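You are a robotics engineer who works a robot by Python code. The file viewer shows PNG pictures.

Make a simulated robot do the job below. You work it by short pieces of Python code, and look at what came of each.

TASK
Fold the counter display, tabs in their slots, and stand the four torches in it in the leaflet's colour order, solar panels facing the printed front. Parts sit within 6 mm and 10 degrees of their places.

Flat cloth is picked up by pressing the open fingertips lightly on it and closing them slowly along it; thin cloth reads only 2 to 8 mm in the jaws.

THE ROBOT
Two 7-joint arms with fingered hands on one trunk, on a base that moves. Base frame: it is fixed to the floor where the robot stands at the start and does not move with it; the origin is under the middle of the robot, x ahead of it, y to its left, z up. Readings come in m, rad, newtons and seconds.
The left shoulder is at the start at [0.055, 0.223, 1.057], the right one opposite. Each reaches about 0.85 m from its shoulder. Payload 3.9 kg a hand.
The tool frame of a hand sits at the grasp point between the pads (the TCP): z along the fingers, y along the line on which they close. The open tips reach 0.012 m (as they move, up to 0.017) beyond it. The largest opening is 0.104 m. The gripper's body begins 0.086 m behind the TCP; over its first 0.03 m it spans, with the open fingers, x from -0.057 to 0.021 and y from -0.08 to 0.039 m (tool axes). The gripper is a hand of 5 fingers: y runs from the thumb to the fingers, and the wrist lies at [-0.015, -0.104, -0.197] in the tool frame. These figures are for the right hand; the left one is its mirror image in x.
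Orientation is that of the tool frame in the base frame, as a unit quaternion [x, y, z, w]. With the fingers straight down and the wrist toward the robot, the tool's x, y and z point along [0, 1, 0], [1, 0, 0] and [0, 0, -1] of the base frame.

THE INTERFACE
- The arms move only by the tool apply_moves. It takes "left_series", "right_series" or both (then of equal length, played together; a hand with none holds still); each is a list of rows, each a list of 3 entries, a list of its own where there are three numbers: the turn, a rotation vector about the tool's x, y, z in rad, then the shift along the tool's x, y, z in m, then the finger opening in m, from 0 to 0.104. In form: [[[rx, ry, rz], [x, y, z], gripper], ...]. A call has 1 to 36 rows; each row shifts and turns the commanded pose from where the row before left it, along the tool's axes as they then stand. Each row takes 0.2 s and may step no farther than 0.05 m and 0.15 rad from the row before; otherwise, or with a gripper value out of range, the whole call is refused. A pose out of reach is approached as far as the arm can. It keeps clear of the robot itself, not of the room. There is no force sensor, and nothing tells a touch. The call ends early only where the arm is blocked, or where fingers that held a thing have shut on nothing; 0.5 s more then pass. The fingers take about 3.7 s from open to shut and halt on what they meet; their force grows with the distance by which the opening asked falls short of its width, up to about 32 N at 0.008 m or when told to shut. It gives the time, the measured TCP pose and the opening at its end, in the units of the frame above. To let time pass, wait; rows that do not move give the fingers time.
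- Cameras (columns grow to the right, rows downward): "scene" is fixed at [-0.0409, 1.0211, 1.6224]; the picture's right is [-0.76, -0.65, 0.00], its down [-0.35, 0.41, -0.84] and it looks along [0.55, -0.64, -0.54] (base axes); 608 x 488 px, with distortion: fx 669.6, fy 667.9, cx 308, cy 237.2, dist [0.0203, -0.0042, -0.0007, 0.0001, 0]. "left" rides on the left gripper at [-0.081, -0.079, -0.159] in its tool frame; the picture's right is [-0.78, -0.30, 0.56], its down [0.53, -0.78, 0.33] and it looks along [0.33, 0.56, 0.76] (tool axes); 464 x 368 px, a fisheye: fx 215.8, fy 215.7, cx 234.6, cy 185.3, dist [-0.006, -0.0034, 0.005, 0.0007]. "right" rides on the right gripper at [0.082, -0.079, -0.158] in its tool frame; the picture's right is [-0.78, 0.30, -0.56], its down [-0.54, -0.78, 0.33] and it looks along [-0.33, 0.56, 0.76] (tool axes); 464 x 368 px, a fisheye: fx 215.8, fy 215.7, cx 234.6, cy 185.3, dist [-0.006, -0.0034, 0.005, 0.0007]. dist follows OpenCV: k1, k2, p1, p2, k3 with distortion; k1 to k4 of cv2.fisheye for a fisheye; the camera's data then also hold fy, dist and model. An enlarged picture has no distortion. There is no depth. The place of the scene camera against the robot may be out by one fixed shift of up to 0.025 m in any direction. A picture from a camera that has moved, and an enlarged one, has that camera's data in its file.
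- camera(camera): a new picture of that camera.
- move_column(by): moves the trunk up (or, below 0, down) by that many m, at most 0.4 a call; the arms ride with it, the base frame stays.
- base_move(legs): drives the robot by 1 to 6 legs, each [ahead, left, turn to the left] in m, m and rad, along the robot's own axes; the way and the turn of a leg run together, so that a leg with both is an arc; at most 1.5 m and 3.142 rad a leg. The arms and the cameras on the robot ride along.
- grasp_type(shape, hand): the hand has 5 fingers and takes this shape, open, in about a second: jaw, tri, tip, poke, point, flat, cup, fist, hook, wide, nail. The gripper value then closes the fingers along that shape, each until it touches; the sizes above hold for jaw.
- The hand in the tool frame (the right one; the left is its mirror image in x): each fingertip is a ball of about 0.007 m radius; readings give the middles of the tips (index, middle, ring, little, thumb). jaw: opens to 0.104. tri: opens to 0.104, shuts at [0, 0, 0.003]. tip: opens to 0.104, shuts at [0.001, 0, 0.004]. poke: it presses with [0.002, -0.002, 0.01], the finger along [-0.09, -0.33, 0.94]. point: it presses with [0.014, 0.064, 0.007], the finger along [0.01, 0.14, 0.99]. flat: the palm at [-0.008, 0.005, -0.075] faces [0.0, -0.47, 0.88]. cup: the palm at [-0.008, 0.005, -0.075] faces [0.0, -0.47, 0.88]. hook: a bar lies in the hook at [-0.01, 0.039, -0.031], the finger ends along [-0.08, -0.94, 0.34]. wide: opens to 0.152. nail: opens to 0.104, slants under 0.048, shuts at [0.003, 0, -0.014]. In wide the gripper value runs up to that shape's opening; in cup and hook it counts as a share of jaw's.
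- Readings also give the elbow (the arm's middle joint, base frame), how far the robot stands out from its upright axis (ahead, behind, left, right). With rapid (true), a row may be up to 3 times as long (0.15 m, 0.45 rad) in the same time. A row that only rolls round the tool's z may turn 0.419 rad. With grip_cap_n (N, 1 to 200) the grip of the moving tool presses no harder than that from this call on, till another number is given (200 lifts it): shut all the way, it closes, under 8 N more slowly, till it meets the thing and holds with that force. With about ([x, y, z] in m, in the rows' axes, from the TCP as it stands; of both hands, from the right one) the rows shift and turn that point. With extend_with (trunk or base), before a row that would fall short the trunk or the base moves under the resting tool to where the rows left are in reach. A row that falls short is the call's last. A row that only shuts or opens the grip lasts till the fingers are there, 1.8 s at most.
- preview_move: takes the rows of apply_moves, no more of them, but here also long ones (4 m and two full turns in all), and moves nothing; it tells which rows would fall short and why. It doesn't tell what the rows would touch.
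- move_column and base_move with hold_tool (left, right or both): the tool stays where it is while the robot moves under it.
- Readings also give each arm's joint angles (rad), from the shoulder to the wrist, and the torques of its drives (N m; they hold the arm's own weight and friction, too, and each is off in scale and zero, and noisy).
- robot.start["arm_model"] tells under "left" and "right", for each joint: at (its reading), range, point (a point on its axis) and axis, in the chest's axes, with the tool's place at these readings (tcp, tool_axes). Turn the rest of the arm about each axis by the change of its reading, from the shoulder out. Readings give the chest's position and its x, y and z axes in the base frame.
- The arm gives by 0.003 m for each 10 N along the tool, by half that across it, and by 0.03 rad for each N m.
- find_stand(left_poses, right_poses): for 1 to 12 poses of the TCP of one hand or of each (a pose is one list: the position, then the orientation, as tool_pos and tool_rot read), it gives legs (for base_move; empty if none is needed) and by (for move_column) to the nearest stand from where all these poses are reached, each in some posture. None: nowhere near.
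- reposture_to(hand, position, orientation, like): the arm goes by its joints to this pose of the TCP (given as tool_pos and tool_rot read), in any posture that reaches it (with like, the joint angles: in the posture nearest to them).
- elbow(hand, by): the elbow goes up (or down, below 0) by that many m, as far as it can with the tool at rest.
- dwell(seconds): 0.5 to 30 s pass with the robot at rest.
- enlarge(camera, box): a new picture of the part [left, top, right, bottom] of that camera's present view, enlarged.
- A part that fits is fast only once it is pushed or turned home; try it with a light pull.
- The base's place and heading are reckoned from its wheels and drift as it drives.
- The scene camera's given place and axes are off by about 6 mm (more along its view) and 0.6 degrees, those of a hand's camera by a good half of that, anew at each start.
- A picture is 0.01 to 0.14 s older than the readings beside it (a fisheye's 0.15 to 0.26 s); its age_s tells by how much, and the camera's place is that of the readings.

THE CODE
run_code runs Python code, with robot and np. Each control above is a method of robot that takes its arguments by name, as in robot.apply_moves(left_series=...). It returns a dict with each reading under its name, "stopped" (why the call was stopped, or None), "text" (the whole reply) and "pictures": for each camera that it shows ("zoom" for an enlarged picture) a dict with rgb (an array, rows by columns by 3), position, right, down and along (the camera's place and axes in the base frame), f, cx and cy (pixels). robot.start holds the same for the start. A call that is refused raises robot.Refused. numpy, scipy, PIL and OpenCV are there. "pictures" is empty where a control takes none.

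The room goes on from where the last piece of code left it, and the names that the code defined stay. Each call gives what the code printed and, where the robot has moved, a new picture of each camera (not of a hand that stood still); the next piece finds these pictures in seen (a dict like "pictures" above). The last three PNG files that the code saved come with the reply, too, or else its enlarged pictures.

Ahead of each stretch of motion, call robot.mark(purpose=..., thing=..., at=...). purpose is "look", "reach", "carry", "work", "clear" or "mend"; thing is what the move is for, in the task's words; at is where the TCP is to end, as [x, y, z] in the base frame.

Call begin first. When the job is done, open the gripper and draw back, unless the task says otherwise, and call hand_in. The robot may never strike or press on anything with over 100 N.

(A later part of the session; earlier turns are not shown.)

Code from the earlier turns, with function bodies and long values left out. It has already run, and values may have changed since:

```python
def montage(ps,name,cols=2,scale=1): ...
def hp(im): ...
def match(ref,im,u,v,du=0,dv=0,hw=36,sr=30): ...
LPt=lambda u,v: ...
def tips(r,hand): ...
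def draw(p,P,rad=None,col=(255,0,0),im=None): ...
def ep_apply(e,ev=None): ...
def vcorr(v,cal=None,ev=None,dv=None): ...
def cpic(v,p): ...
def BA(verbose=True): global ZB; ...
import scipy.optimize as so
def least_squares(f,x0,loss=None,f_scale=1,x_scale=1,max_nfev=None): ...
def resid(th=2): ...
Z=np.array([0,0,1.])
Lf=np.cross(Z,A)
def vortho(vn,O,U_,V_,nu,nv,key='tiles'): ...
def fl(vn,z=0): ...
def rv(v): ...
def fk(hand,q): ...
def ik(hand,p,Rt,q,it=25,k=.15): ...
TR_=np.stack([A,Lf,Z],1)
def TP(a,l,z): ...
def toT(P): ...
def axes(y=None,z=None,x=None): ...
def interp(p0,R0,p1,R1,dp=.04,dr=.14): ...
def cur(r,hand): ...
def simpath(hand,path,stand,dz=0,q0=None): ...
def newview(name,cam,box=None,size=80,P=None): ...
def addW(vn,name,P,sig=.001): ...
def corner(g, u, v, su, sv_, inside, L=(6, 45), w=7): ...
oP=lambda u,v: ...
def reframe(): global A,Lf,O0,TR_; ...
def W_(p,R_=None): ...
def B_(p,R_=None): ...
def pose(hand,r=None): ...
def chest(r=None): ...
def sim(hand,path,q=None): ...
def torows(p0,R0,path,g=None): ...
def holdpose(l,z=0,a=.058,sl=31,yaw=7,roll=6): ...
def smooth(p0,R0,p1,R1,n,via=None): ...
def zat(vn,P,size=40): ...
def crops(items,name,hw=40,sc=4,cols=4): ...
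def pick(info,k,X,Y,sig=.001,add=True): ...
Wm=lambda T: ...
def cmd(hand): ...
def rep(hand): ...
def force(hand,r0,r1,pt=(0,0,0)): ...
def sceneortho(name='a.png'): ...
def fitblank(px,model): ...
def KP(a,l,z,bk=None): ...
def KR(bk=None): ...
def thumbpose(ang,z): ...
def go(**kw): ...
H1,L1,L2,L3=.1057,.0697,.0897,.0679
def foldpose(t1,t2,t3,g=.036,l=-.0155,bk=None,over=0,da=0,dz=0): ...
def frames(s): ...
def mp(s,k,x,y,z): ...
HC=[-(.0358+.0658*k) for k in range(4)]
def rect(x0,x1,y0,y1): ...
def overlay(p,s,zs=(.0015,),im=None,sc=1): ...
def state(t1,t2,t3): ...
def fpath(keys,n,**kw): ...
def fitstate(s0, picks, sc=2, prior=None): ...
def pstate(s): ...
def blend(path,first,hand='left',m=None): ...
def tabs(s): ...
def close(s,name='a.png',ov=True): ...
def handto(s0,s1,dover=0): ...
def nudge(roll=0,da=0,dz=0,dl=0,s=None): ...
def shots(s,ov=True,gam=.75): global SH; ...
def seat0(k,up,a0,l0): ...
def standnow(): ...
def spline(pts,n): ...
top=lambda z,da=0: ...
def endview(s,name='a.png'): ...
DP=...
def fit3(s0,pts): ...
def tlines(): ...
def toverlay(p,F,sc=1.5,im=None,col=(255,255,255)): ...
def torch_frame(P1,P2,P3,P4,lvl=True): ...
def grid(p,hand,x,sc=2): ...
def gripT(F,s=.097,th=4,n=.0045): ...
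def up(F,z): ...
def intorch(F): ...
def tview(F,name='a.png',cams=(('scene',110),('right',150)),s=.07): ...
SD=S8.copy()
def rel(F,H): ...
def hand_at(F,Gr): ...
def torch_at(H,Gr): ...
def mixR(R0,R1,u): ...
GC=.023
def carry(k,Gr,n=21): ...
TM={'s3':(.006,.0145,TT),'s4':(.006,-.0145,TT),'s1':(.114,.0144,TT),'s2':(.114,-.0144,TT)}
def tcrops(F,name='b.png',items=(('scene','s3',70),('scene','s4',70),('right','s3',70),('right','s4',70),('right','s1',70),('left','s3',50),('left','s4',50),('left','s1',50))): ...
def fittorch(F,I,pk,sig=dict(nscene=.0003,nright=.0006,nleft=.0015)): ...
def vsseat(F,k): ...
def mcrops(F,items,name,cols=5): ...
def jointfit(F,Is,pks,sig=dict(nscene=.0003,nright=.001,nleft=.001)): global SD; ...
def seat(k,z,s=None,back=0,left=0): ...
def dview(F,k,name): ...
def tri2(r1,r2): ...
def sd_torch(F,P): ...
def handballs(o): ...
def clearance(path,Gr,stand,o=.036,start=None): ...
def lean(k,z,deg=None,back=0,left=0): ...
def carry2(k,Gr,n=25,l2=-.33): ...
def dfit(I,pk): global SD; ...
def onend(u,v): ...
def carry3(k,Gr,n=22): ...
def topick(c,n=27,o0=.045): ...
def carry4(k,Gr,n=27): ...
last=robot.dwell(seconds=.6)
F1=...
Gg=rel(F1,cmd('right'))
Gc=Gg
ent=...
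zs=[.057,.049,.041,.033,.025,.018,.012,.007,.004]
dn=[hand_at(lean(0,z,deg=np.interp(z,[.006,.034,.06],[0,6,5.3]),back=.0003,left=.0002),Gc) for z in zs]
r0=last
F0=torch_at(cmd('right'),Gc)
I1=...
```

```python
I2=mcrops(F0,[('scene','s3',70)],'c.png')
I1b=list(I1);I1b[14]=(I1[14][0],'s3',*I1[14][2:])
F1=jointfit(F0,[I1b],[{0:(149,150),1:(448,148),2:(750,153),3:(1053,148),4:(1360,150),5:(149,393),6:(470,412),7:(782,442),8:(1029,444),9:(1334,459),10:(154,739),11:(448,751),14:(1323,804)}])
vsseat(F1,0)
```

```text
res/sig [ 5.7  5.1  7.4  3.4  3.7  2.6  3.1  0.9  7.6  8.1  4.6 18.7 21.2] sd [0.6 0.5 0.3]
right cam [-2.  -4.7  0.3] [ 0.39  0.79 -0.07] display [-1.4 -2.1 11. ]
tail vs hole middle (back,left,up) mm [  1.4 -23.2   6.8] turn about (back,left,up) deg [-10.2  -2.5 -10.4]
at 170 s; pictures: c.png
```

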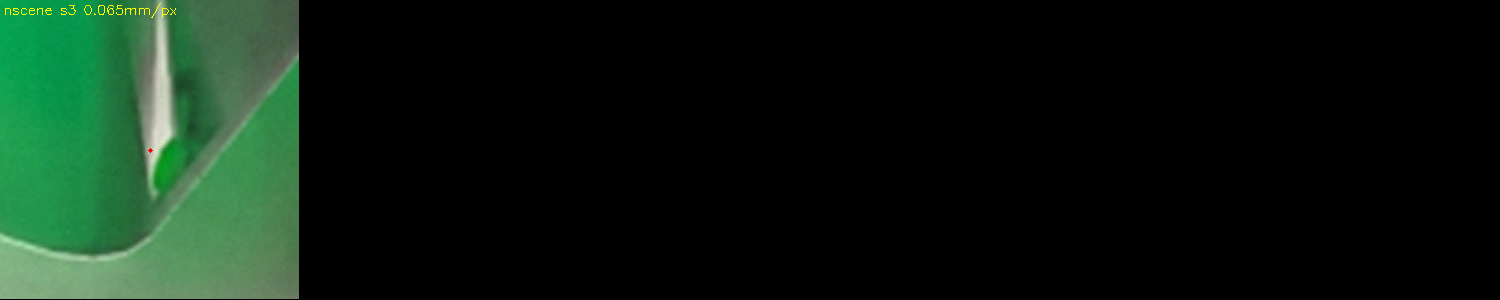

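```python
dfit(I1,{0:(149,150),1:(448,148),2:(750,153),3:(1053,148)})
I1b[14]=(I1[14][0],'s4',*I1[14][2:])
F1=jointfit(F0,[I1b,I2],[{0:(149,150),1:(448,148),2:(750,153),3:(1053,148),4:(1360,150),5:(149,393),6:(470,412),7:(782,442),8:(1029,444),9:(1334,459),10:(154,739),11:(448,751),14:(1323,804)},{0:(169,165)}])
vsseat(F1,0)
```

```text
display moved [  1.5   2.1 -11.8] res [0.04 0.15 0.17 0.15]
res/sig [0.2 0.5 0.5 0.5 0.6 0.9 1.1 0.6 0.4 1.1 0.5 0.7 0.5 0.7] sd [0.3 0.4 0.2]
right cam [-1.9 -2.9 -1.1] [ 0.35 -0.02 -0.25] display [-0.  -0.   0.2]
tail vs hole middle (back,left,up) mm [-1.1  0.3  3.3] turn about (back,left,up) deg [ 0.4  0.5 -0.6]
at 170 s; pictures: none, as the robot has not moved
```

```python
Gc=rel(F1,cmd('right'));r0=last
go(right=[hand_at(seat(0,z,back=.0009),Gc) for z in (.0025,.0008,-.0006)],gr=GC)
print(force('right',r0,last))
F0=torch_at(cmd('right'),Gc)
for c_ in ('scene','left','right'): newview('n'+c_,c_)
itm=[('scene','BL0',70),('scene','FR0',70),('scene','D4',70),('scene','FR3',70),('scene','s1',70),('right','s1',70),('right','D6',70),('right','D4',70),('left','D6',50),('left','D4',50),('left','s2',50),('left','s3',50),('scene','s3',70),('scene','s4',70)]
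I1=mcrops(F0,itm,'b.png')
```

```text
left t=170.6 T[0.0295 0.109  0.0288] w=0.0589 err mm [0. 0. 0.] deg [0. 0. 0.]
   q [-0.791, 1.384, 0.476, 1.737, 0.358, 0.787, 0.866] tq [4.38, 5.22, 8.17, 2.65, 0.64, 1.35, -0.06]
   tips [[-0.009, 0.0367, 0.0038], [0.0092, 0.0367, 0.0044], [0.0261, -0.0071, -0.0551], [0.0372, -0.0088, -0.0615], [-0.0003, -0.0382, 0.0028]]
right t=170.6 T[ 0.0592 -0.0624  0.0994] w=0.0308 err mm [-0.4  0.7  0.7] deg [-0.06 -0.33 -0.04]
   q [1.323, -0.026, -1.593, 1.85, -0.283, -1.185, -0.099] tq [11.82, -3.25, 6.45, 1.88, -0.57, 0.21, -0.01]
   tips [[0.008, 0.0252, 0.0043], [-0.0082, 0.0246, 0.0038], [-0.025, -0.004, -0.0663], [-0.0365, -0.0061, -0.071], [-0.0003, -0.0253, 0.0031]]
[-0.7845 -0.964   3.4374]
at 171 s; pictures: scene, b.png
```

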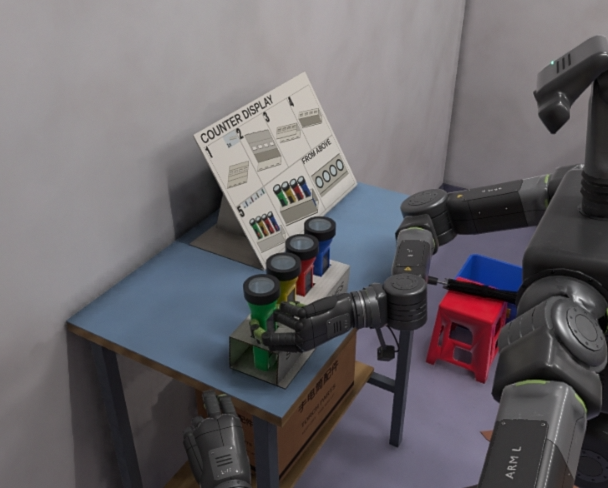

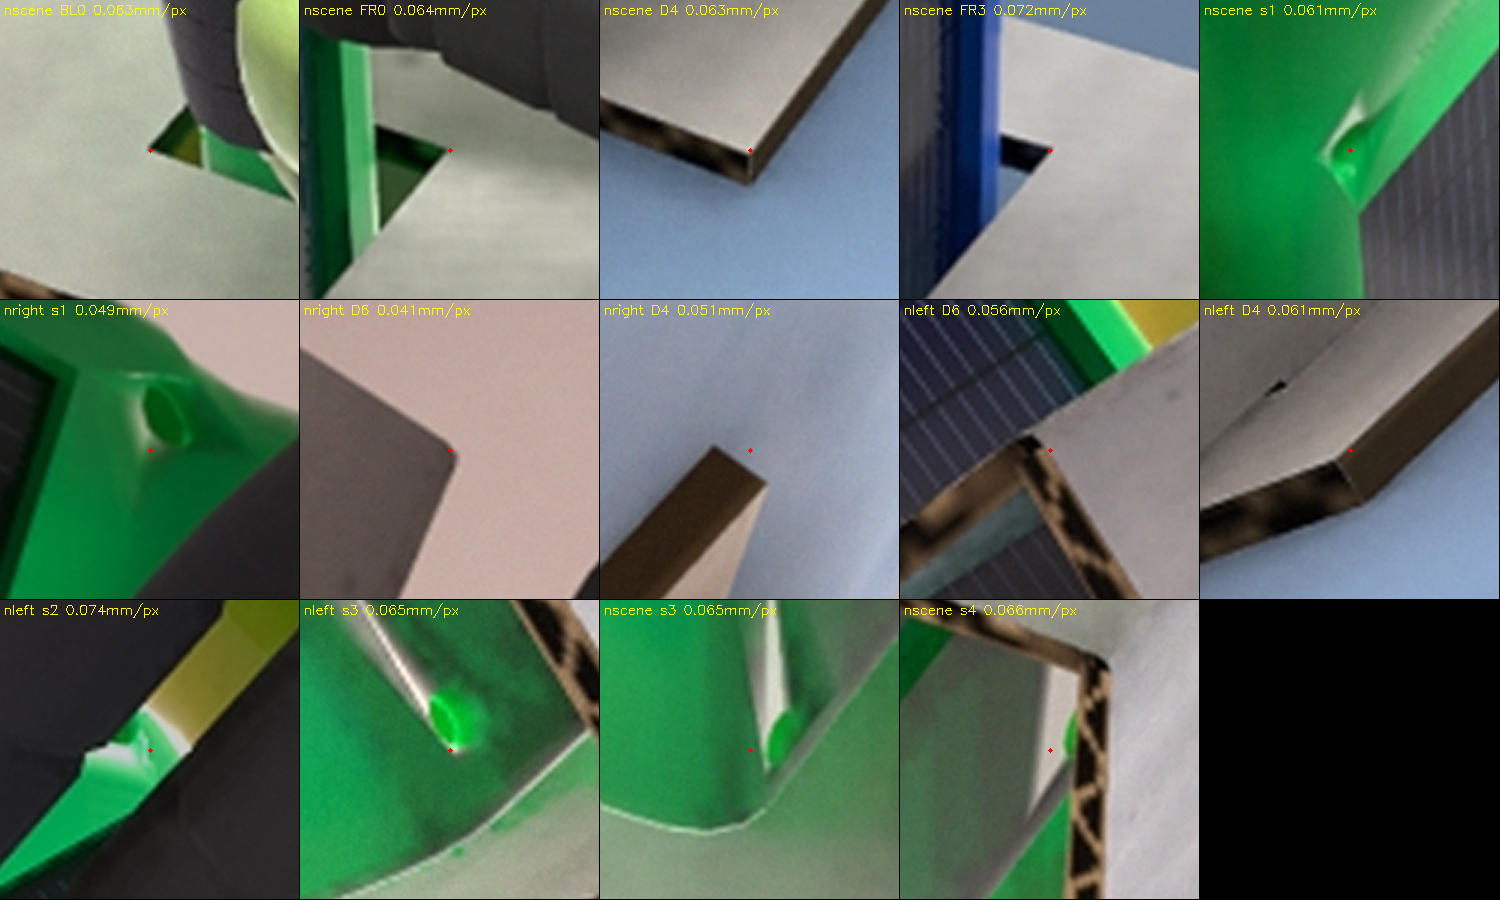

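```python
F1=jointfit(F0,[I1],[{0:(149,150),1:(448,148),2:(750,153),3:(1052,149),4:(1350,148),5:(167,414),6:(452,456),7:(768,484),8:(1032,442),9:(1338,458),11:(450,720),12:(784,737),13:(1079,733)}])
vsseat(F1,0)
R0=TR_@rv([0,0,SD[2]]);O=mp(SD,0,0,0,0)
print('dims',H1,L1,L2,L3,'nominal hole centre from lip',H1-L2/2,'actual',(seat(0,0)[0]-O)@R0,'tail',(F1[0]-O)@R0)
```

```text
res/sig [0.4 0.7 0.6 0.3 0.7 0.9 1.1 0.6 0.7 1.2 0.9 0.7 0.2] sd [0.3 0.5 0.3]
right cam [-3.1 -1.8 -1.5] [ 0.34  0.01 -0.19] display [-0.  -0.1  0.2]
tail vs hole middle (back,left,up) mm [-0.8 -1.1  0.4] turn about (back,left,up) deg [-1.1  0.6  0. ]
dims 0.1057 0.0697 0.0897 0.0679 nominal hole centre from lip 0.06085 actual [ 0.0562 -0.0359  0.0013] tail [ 0.0555 -0.037   0.0017]
at 171 s; pictures: none, as the robot has not moved
```

```python
def seatp(k,z,back,left,pitch):
    p,R_=seat(k,z,back=back,left=left);piv=seat(k,.069,back=back,left=left)[0];Q=rv(R_[:,1]*np.radians(pitch))
    return piv+Q@(p-piv),Q@R_
vsseat(seatp(0,0,.0016,-.0005,-.4),0)
r0=last
go(right=[hand_at(seatp(0,z,b,-.0005,-.4),Gc) for z,b in ((.003,.0010),(.0045,.0016),(.004,.0017),(.002,.0017),(.0,.0017),(.0,.0017))],gr=GC)
print(force('right',r0,last))
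F0=torch_at(cmd('right'),Gc)
for c_ in ('scene','left','right'): newview('n'+c_,c_)
I1=mcrops(F0,itm,'b.png')
```

```text
tail vs hole middle (back,left,up) mm [ 2.1 -0.5  0. ] turn about (back,left,up) deg [-0.  -0.4  0. ]
left t=171.9 T[0.0296 0.109  0.0285] w=0.0589 err mm [0. 0. 0.] deg [0. 0. 0.]
   q [-0.791, 1.384, 0.476, 1.738, 0.356, 0.787, 0.866] tq [4.69, 5.64, 8.43, 2.77, 0.59, 1.31, -0.05]
   tips [[-0.009, 0.0367, 0.0038], [0.0092, 0.0367, 0.0044], [0.0261, -0.0071, -0.0551], [0.0372, -0.0088, -0.0615], [-0.0003, -0.0382, 0.0028]]
right t=171.9 T[ 0.0592 -0.0635  0.0998] w=0.0308 err mm [-0.9  0.1  0.5] deg [-0.15  0.07  0.04]
   q [1.323, -0.024, -1.59, 1.852, -0.281, -1.185, -0.103] tq [13.38, -3.73, 7.43, 2.56, -1.13, 0.32, -0.11]
   tips [[0.008, 0.0252, 0.0043], [-0.0082, 0.0246, 0.0038], [-0.025, -0.004, -0.0663], [-0.0365, -0.0061, -0.071], [-0.0003, -0.0253, 0.0031]]
[ 0.5382  0.1511 -2.7998]
at 172 s; pictures: scene, b.png
```

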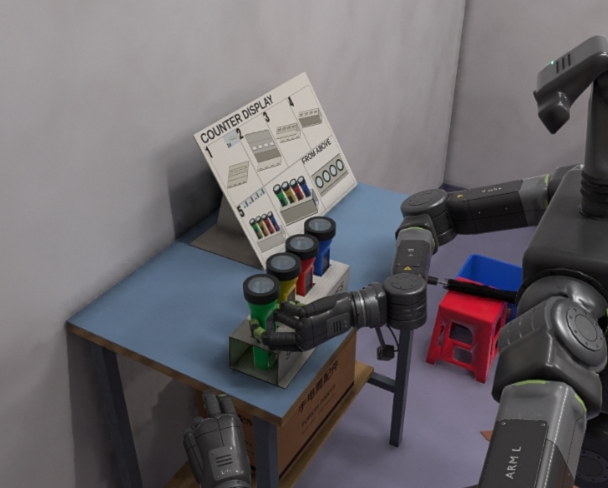

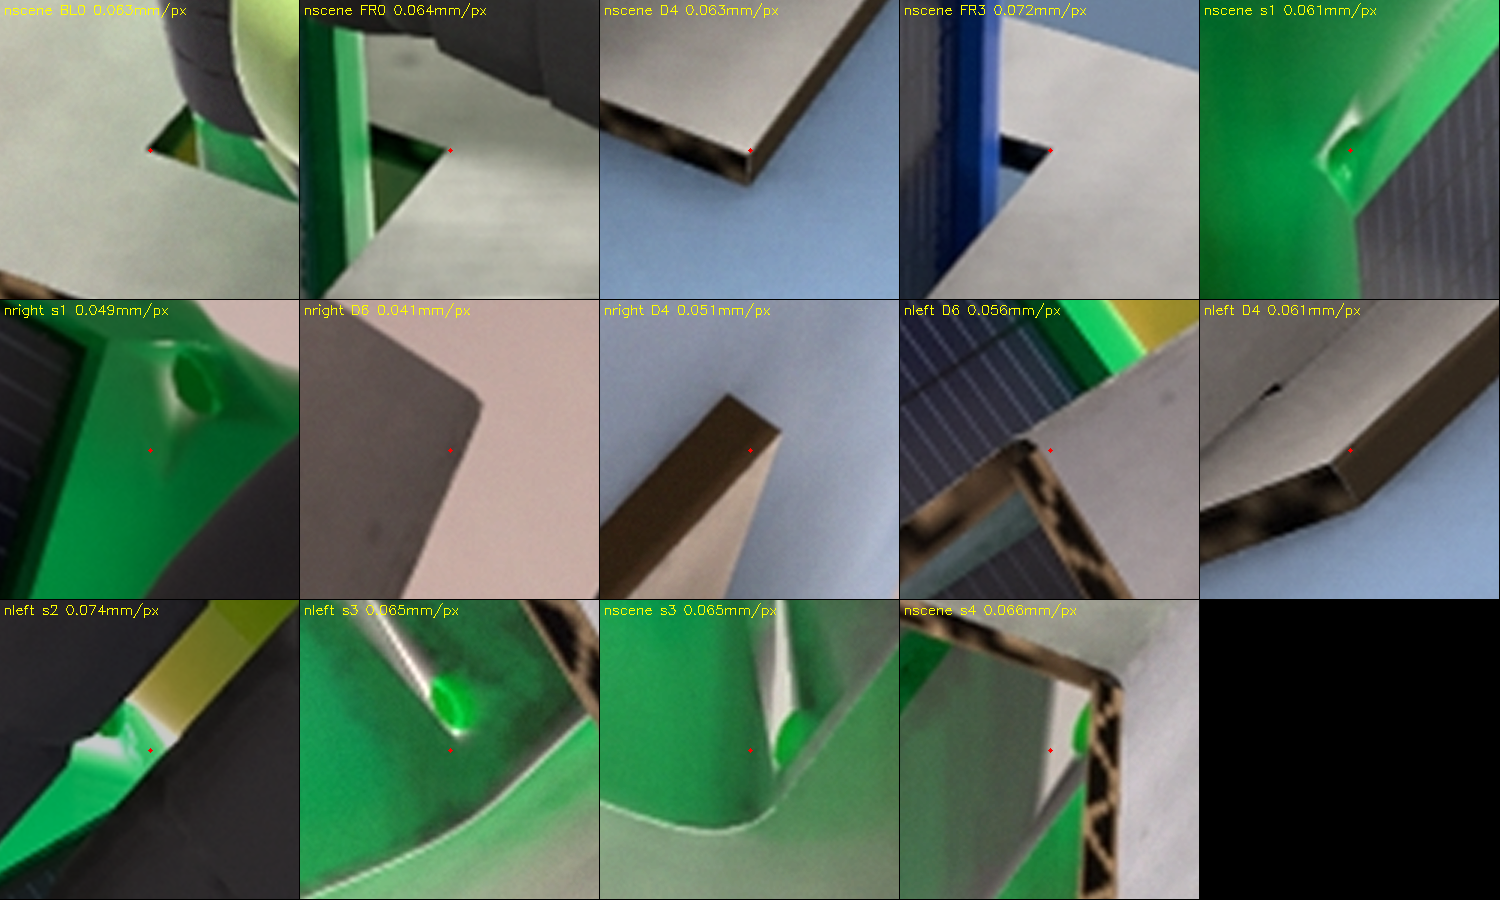

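```python
F1=jointfit(F0,[I1],[{0:(145,149),1:(445,147),2:(747,153),3:(1052,149),4:(1344,149),5:(195,380),6:(477,404),7:(782,431),8:(1025,446),9:(1331,462),11:(452,704),12:(793,735),13:(1087,727)}])
vsseat(F1,0)
out=[]
for cam,P,size in (('scene',seat(0,.012)[0],45),('left',seat(0,.012)[0],45),('left',seat(0,.065)[0],45)):
    v=newview('n'+cam,cam);p=cpic(v,zat('n'+cam,P,size));out.append(np.clip((p['rgb']/255.)**.6*300,0,255).astype(np.uint8))
montage(out,'a.png',cols=3)
```

```text
res/sig [0.6 0.9 0.3 0.5 0.6 0.8 1.3 0.7 0.6 1.7 1.5 0.5 0.2] sd [0.3 0.5 0.3]
right cam [-0.9 -2.6 -0.9] [ 0.31  0.01 -0.23] display [ 0.1  0.1 -0.7]
tail vs hole middle (back,left,up) mm [-0.2 -1.9  1.4] turn about (back,left,up) deg [-1.4  0.7  0.3]
at 172 s; pictures: a.png
```

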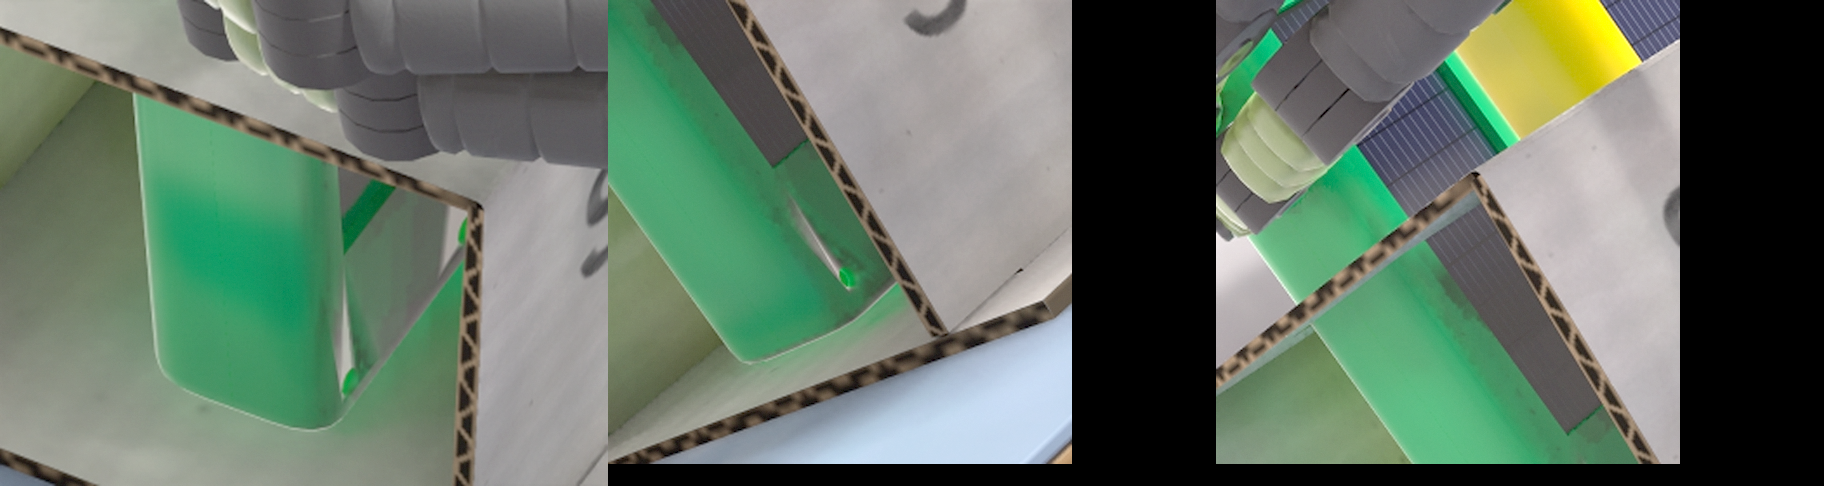

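```python
Gc=rel(F1,cmd('right'));r0=last
go(right=[hand_at(seat(0,z,back=.0007,left=-.0002),Gc) for z in (.002,.002,.001,-.0003,-.0003)],gr=GC)
print(force('right',r0,last))
F0=torch_at(cmd('right'),Gc)
for c_ in ('scene','left','right'): newview('n'+c_,c_)
I1=mcrops(F0,itm,'b.png')
```

```text
left t=173.0 T[0.0291 0.1087 0.0288] w=0.0589 err mm [0. 0. 0.] deg [0. 0. 0.]
   q [-0.791, 1.384, 0.475, 1.737, 0.358, 0.789, 0.864] tq [4.73, 6.11, 8.22, 2.27, 0.62, 1.39, -0.03]
   tips [[-0.009, 0.0367, 0.0038], [0.0092, 0.0367, 0.0044], [0.0261, -0.0071, -0.0551], [0.0372, -0.0088, -0.0615], [-0.0003, -0.0382, 0.0028]]
right t=173.0 T[ 0.0596 -0.0631  0.0981] w=0.0305 err mm [-0.4  1.2  0.4] deg [ 0.08  0.   -0.13]
   q [1.302, -0.026, -1.595, 1.843, -0.333, -1.182, -0.077] tq [11.41, -4.33, 5.91, 2.41, -0.24, 0.25, -0.02]
   tips [[0.0102, 0.0254, 0.0038], [-0.0082, 0.0246, 0.0038], [-0.025, -0.004, -0.0663], [-0.0365, -0.0061, -0.071], [-0.0003, -0.0253, 0.0031]]
[1.7933 0.7324 3.7175]
at 173 s; pictures: scene, b.png
```

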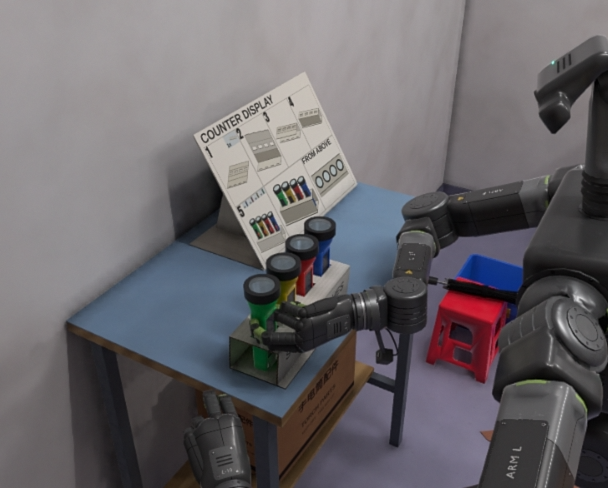

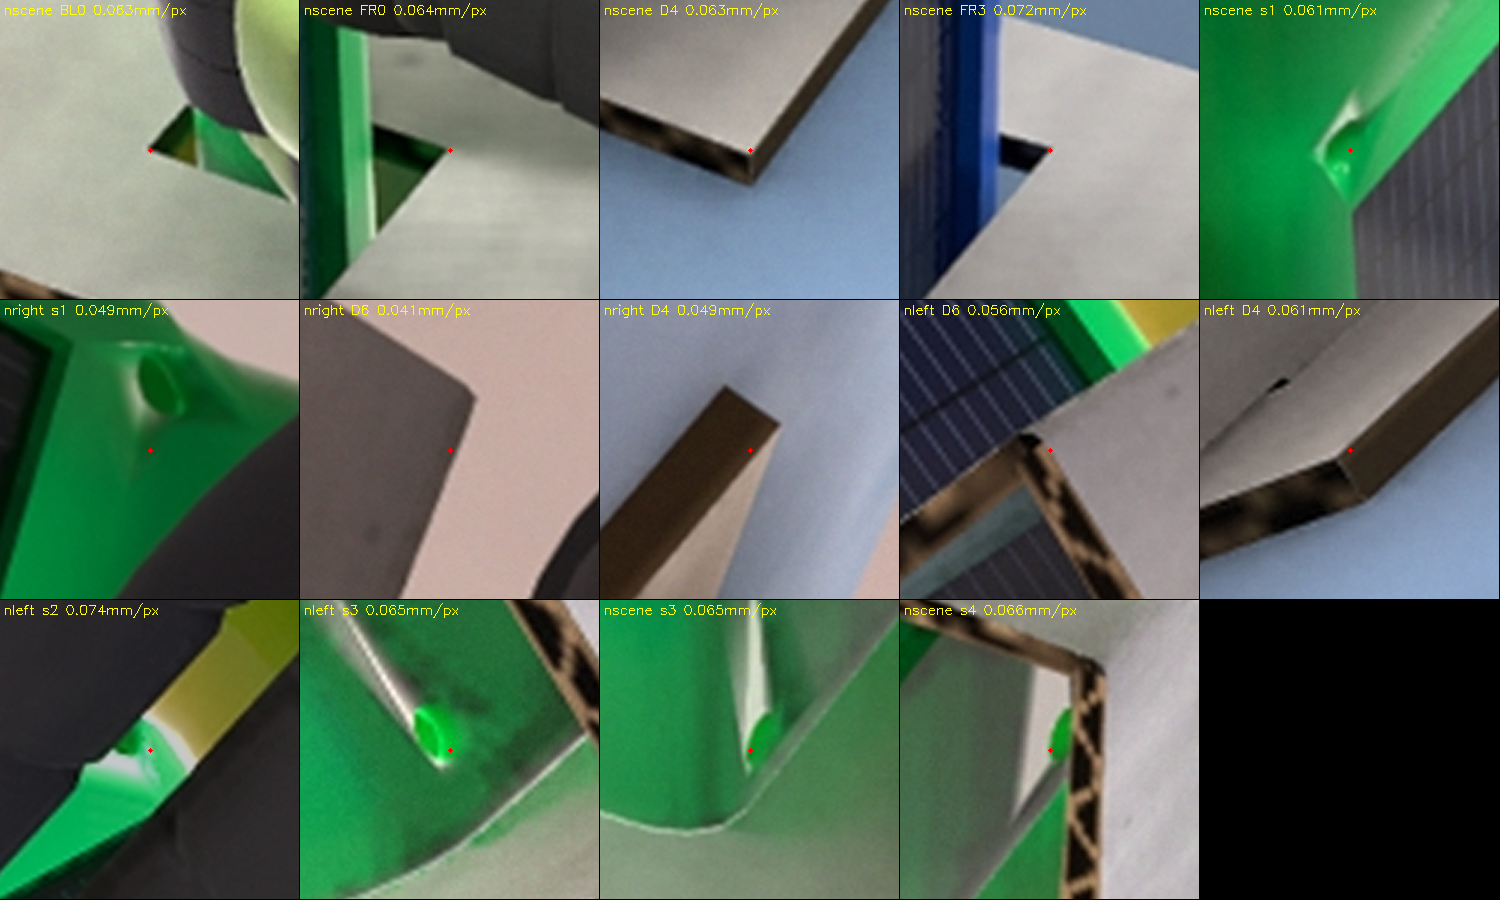

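```python
F1=jointfit(F0,[I1],[{0:(147,150),1:(448,148),2:(751,153),3:(1052,149),4:(1340,143),5:(162,383),6:(470,397),7:(781,424),8:(1033,441),9:(1338,456),11:(433,734),12:(764,739),13:(1063,735)}])
vsseat(F1,0)
c0=cmd('right');Ad=(TR_@rv([0,0,SD[2]]))[:,0]
w1=(c0[0]-Ad*.047+Z*.004,c0[1])
Re=rv(Lf*np.radians(22))@c0[1]
end=(TP(-.025,-.085,.15),Re)
path=[(c0[0]-Ad*d+Z*d*.085,c0[1]) for d in (.012,.030,.047)]+spline([w1,(TP(-.012,-.07,.118),mixR(c0[1],Re,.35)),end],6)
print('cam',toT(end[0]+Re@[.082,-.079,-.158]))
clearance([(p,R_,.045) for p,R_ in path],None,[seat(k,0) for k in range(4)])
tx=robot.preview_move(right_series=torows(*cmd('right'),path,.045))['text'];print(tx[:200])
robot.mark(purpose='clear',thing='green torch',at=B_(end[0]).tolist())
go(right=[c0],gr=.045,show='right')
if tx.startswith('every row') and last['right_grip_width']>.042:
    go(right=path,gr=.045,show='right')
    last=robot.dwell(seconds=.5)
```

```text
res/sig [0.8 0.7 0.5 0.4 0.6 0.7 0.9 0.5 0.7 1.1 1.  0.7 0.2] sd [0.3 0.5 0.3]
right cam [-1.3 -3.1 -0.7] [ 0.29 -0.02 -0.23] display [-0.1 -0.1  0.3]
tail vs hole middle (back,left,up) mm [ 0.3 -1.1  0.3] turn about (back,left,up) deg [-0.6  0.5 -0.4]
cam [-0.2    -0.1701  0.1414]
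[0.048, -0.065, 0.099] step 0.012 0.0 hand 0 torch 9000 tail None
[0.03, -0.066, 0.1] step 0.018 0.0 hand 0 torch 9000 tail None
[0.013, -0.066, 0.102] step 0.017 0.0 hand 14 torch 9000 tail None
[0.003, -0.067, 0.107] step 0.011 0.041 hand 28 torch 9000 tail None
[-0.008, -0.068, 0.113] step 0.013 0.056 hand 37 torch 9000 tail None
[-0.015, -0.072, 0.122] step 0.011 0.069 hand 42 torch 9000 tail None
[-0.02, -0.076, 0.132] step 0.012 0.076 hand 44 torch 9000 tail None
[-0.023, -0.081, 0.141] step 0.011 0.076 hand 43 torch 9000 tail None
[-0.025, -0.085, 0.15] step 0.01 0.066 hand 43 torch 9000 tail None
every row is in reach
right fingertips at the last pose, as now bent (base frame): [[0.463, 0.438, 0.961], [0.471, 0.44, 0.978], [0.423, 0.398, 1.022], [0.424, 0.396, 1.035], [0.478, 0.39, 0.97]]
right t=174.6 T[ 0.0589 -0.0628  0.0969] w=0.0456 err mm [-1.   1.5 -0.8] deg [ 0.    0.01 -0.04]
   q [1.3, -0.024, -1.595, 1.845, -0.332, -1.182, -0.077] tq [13.61, -3.89, 7.25, 3.27, -0.97, 0.21, -0.13]
   tips [[0.0091, 0.0298, 0.0041], [-0.0094, 0.0307, 0.0039], [-0.0255, -0.0056, -0.0565], [-0.0367, -0.0085, -0.0627], [-0.0004, -0.0313, 0.0024]]
right t=176.8 T[-0.0251 -0.0847  0.15  ] w=0.0456 err mm [-0.1  0.3  0. ] deg [-0.06 -0.16  0.15]
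   q [1.456, -0.096, -1.384, 2.11, 0.225, -1.545, -0.049] tq [12.22, -3.02, 6.98, 1.48, -0.87, 0.6, -0.17]
   tips [[0.0091, 0.0298, 0.0041], [-0.0094, 0.0307, 0.0039], [-0.0257, -0.0075, -0.0546], [-0.0361, -0.0077, -0.062], [-0.0004, -0.0313, 0.0024]]
at 177 s; pictures: scene, right
```

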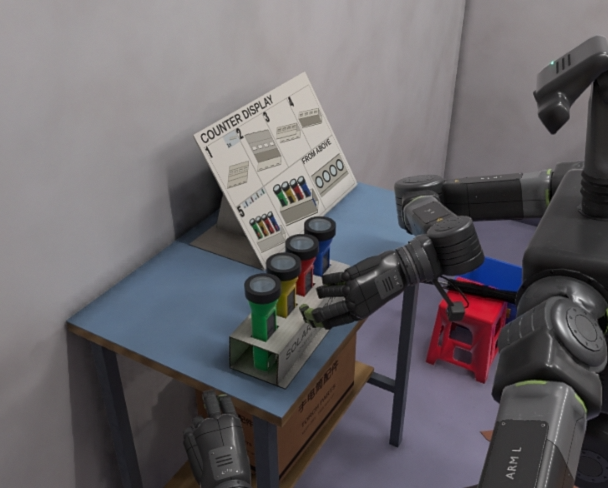

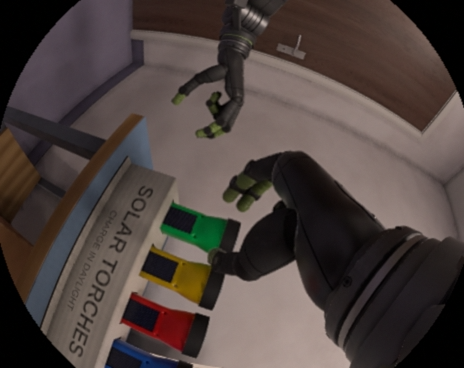

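```python
for c_ in ('scene','left','right'): newview('n'+c_,c_)
def tp(k,n): S_=seat(k,0);return S_[0]+S_[1]@np.array(TM[n])
it=[]
for cam,sz,n in (('scene',70,'s1'),('left',50,'s1'),('left',50,'s2'),('right',60,'s1'),('right',60,'s2')):
    it+=[('n'+cam,f'{n}_{k}',tp(k,n),sz) for k in range(4)]
J1=crops(it,'a.png',hw=50,sc=3,cols=4)
it=[('nscene',n,mp(SD,*DP[n]),70) for n in ('BL0','FL0','FR0','FL1','FL2','FL3','FR3','D4')]+[('nright',n,mp(SD,*DP[n]),60) for n in ('FL0','FR0','FL1','FR1','FL2','FR2','FL3','D4')]+[('nleft',n,mp(SD,*DP[n]),50) for n in ('D4','D0','D6','D5')]
J2=crops(it,'b.png',hw=50,sc=3,cols=4)
```

```text
at 177 s; pictures: a.png, b.png
```

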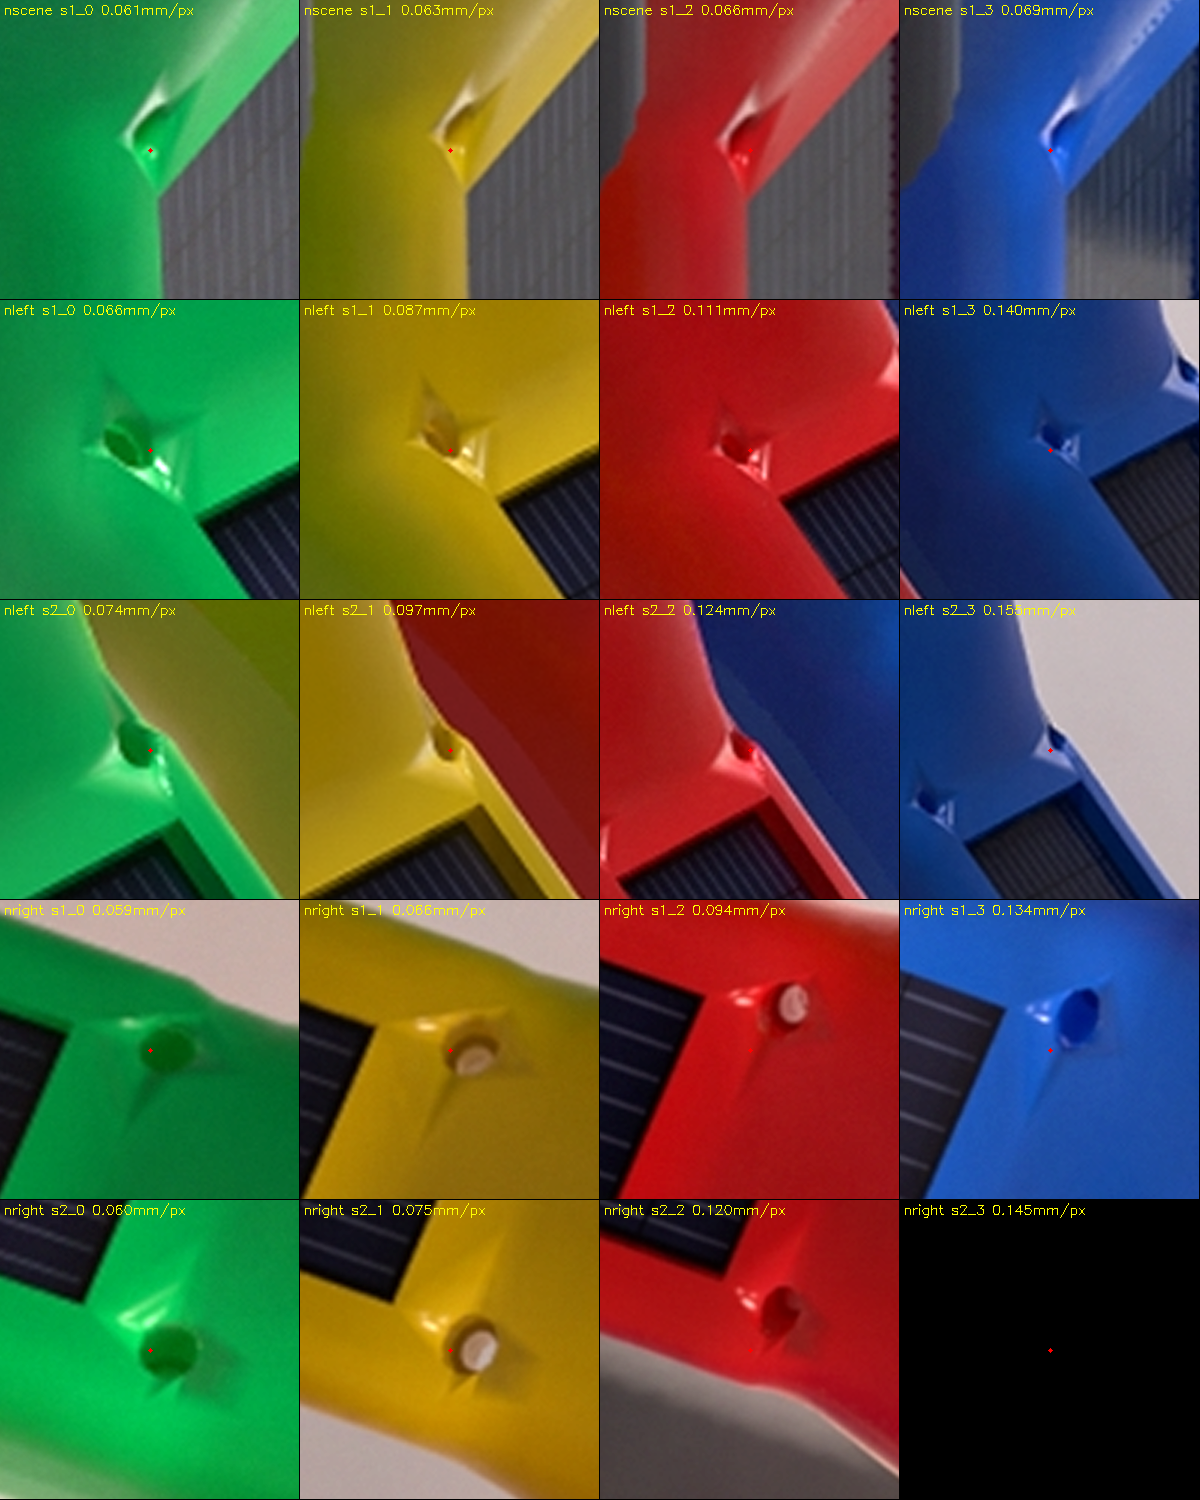

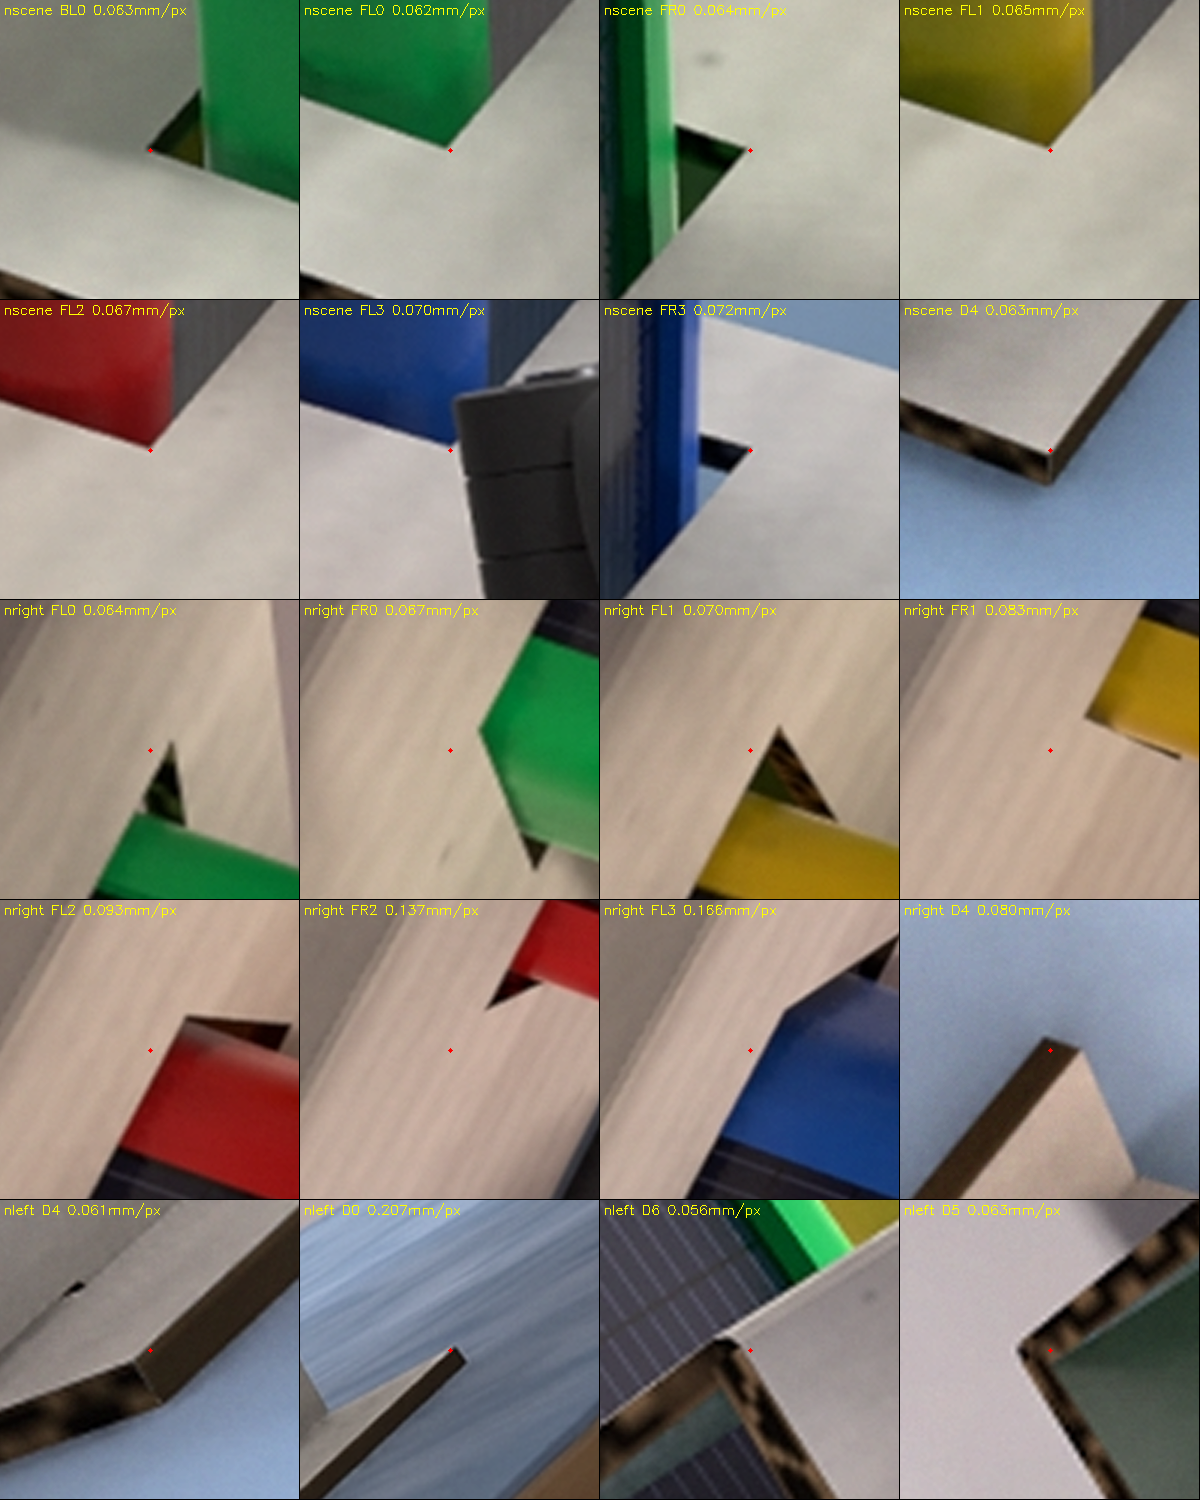

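```python
pk1={0:(151,130),1:(460,128),2:(745,137),3:(1064,135),4:(127,446),5:(441,439),6:(736,447),7:(1055,438),8:(136,743),9:(445,742),10:(743,745),11:(1056,738),12:(166,1050),13:(472,1052),14:(786,1008),16:(168,1352),17:(471,1343),18:(780,1312)}
pk2={0:(147,150),1:(447,149),2:(747,149),3:(1049,148),4:(150,449),6:(752,449),7:(1051,453),8:(171,740),9:(480,730),10:(778,724),11:(1084,716),12:(186,1015),13:(484,1010),15:(1081,1048),16:(136,1359),17:(455,1345),18:(730,1345)}
RR=[(pick(J1,k,X,Y,add=False),J1[k][1],J1[k][0]) for k,(X,Y) in pk1.items()]+[(pick(J2,k,X,Y,add=False),J2[k][1],J2[k][0]) for k,(X,Y) in pk2.items()]
sg=dict(nscene=.0002,nright=.002,nleft=.001)
pr=np.array([.004,.004,.05]*4+[.002]+[.004]*3+[.01]*3+[.002]*3+[.004]*3+[.002,.002,.01])
def f(x):
    s=SD.copy();s[:3]+=x[25:28];out=[]
    for (o,d),n,cam in RR:
        if cam!='nscene': dx=x[13:19] if cam=='nright' else x[19:25];o=o+dx[:3];d=rv(dx[3:])@d
        if '_' in n:
            k=int(n[-1]);p,Q=seat(k,x[12],s,back=x[3*k],left=x[3*k+1]);X=p+rv(Z*x[3*k+2])@Q@np.array(TM[n[:2]])
        else: X=mp(s,*DP[n])
        X=X-o;out.append((X/np.linalg.norm(X)-d)/sg[cam])
    return np.concatenate(out+[x/pr])
r_=so.least_squares(f,np.zeros(28),x_scale=pr);x=r_.x
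print('res',np.linalg.norm(r_.fun[:-28].reshape(-1,3),axis=1).round(1),'dz',x[12].round(4))
for k,n in enumerate(('green','yellow','red','blue')):
    b,l=x[3*k:3*k+2]*1000;print(n,'vs hole (back,left) mm',round(b,1),round(l,1),'yaw deg',round(np.degrees(x[3*k+2]),1),'| vs square place on the base mm',round(np.hypot(b-4.65,l),1))
out=[]
for cam,P,size in (('scene',seat(1,.07)[0]-Lf*.02,210),('left',seat(0,.07)[0]-Lf*.02,150),('right',mp(SD,0,.016,HC[0],.002),70),('right',mp(SD,0,.016,HC[1],.002),70),('right',mp(SD,0,.016,HC[2],.002),70),('left',mp(SD,0,.016,HC[0]-.02,.002),60)):
    p=zat('n'+cam,P,size);out.append(np.clip((p['rgb']/255.)**.7*290,0,255).astype(np.uint8))
montage(out,'a.png',cols=3)
out=[np.clip((zat('nscene',mp(SD,0,.016,HC[k],0),44)['rgb']/255.)**.8*280,0,255).astype(np.uint8) for k in range(4)]
montage(out,'b.png',cols=2)
```

```text
res [0.5 0.4 0.5 0.1 0.9 0.7 0.1 0.4 0.3 0.3 0.4 0.3 0.3 0.5 0.9 0.5 0.  0.1 0.6 0.5 0.6 0.5 0.2 0.4 1.2 0.4 0.2 0.3 0.2 0.1 0.2 0.3 0.5 0.7 1.1] dz 0.0005
green vs hole (back,left) mm 0.5 -1.1 yaw deg -0.2 | vs square place on the base mm 4.3
yellow vs hole (back,left) mm 0.4 -1.6 yaw deg 0.4 | vs square place on the base mm 4.6
red vs hole (back,left) mm 0.4 -0.5 yaw deg -0.8 | vs square place on the base mm 4.3
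blue vs hole (back,left) mm -0.4 -1.5 yaw deg -0.2 | vs square place on the base mm 5.2
at 177 s; pictures: a.png, b.png
```

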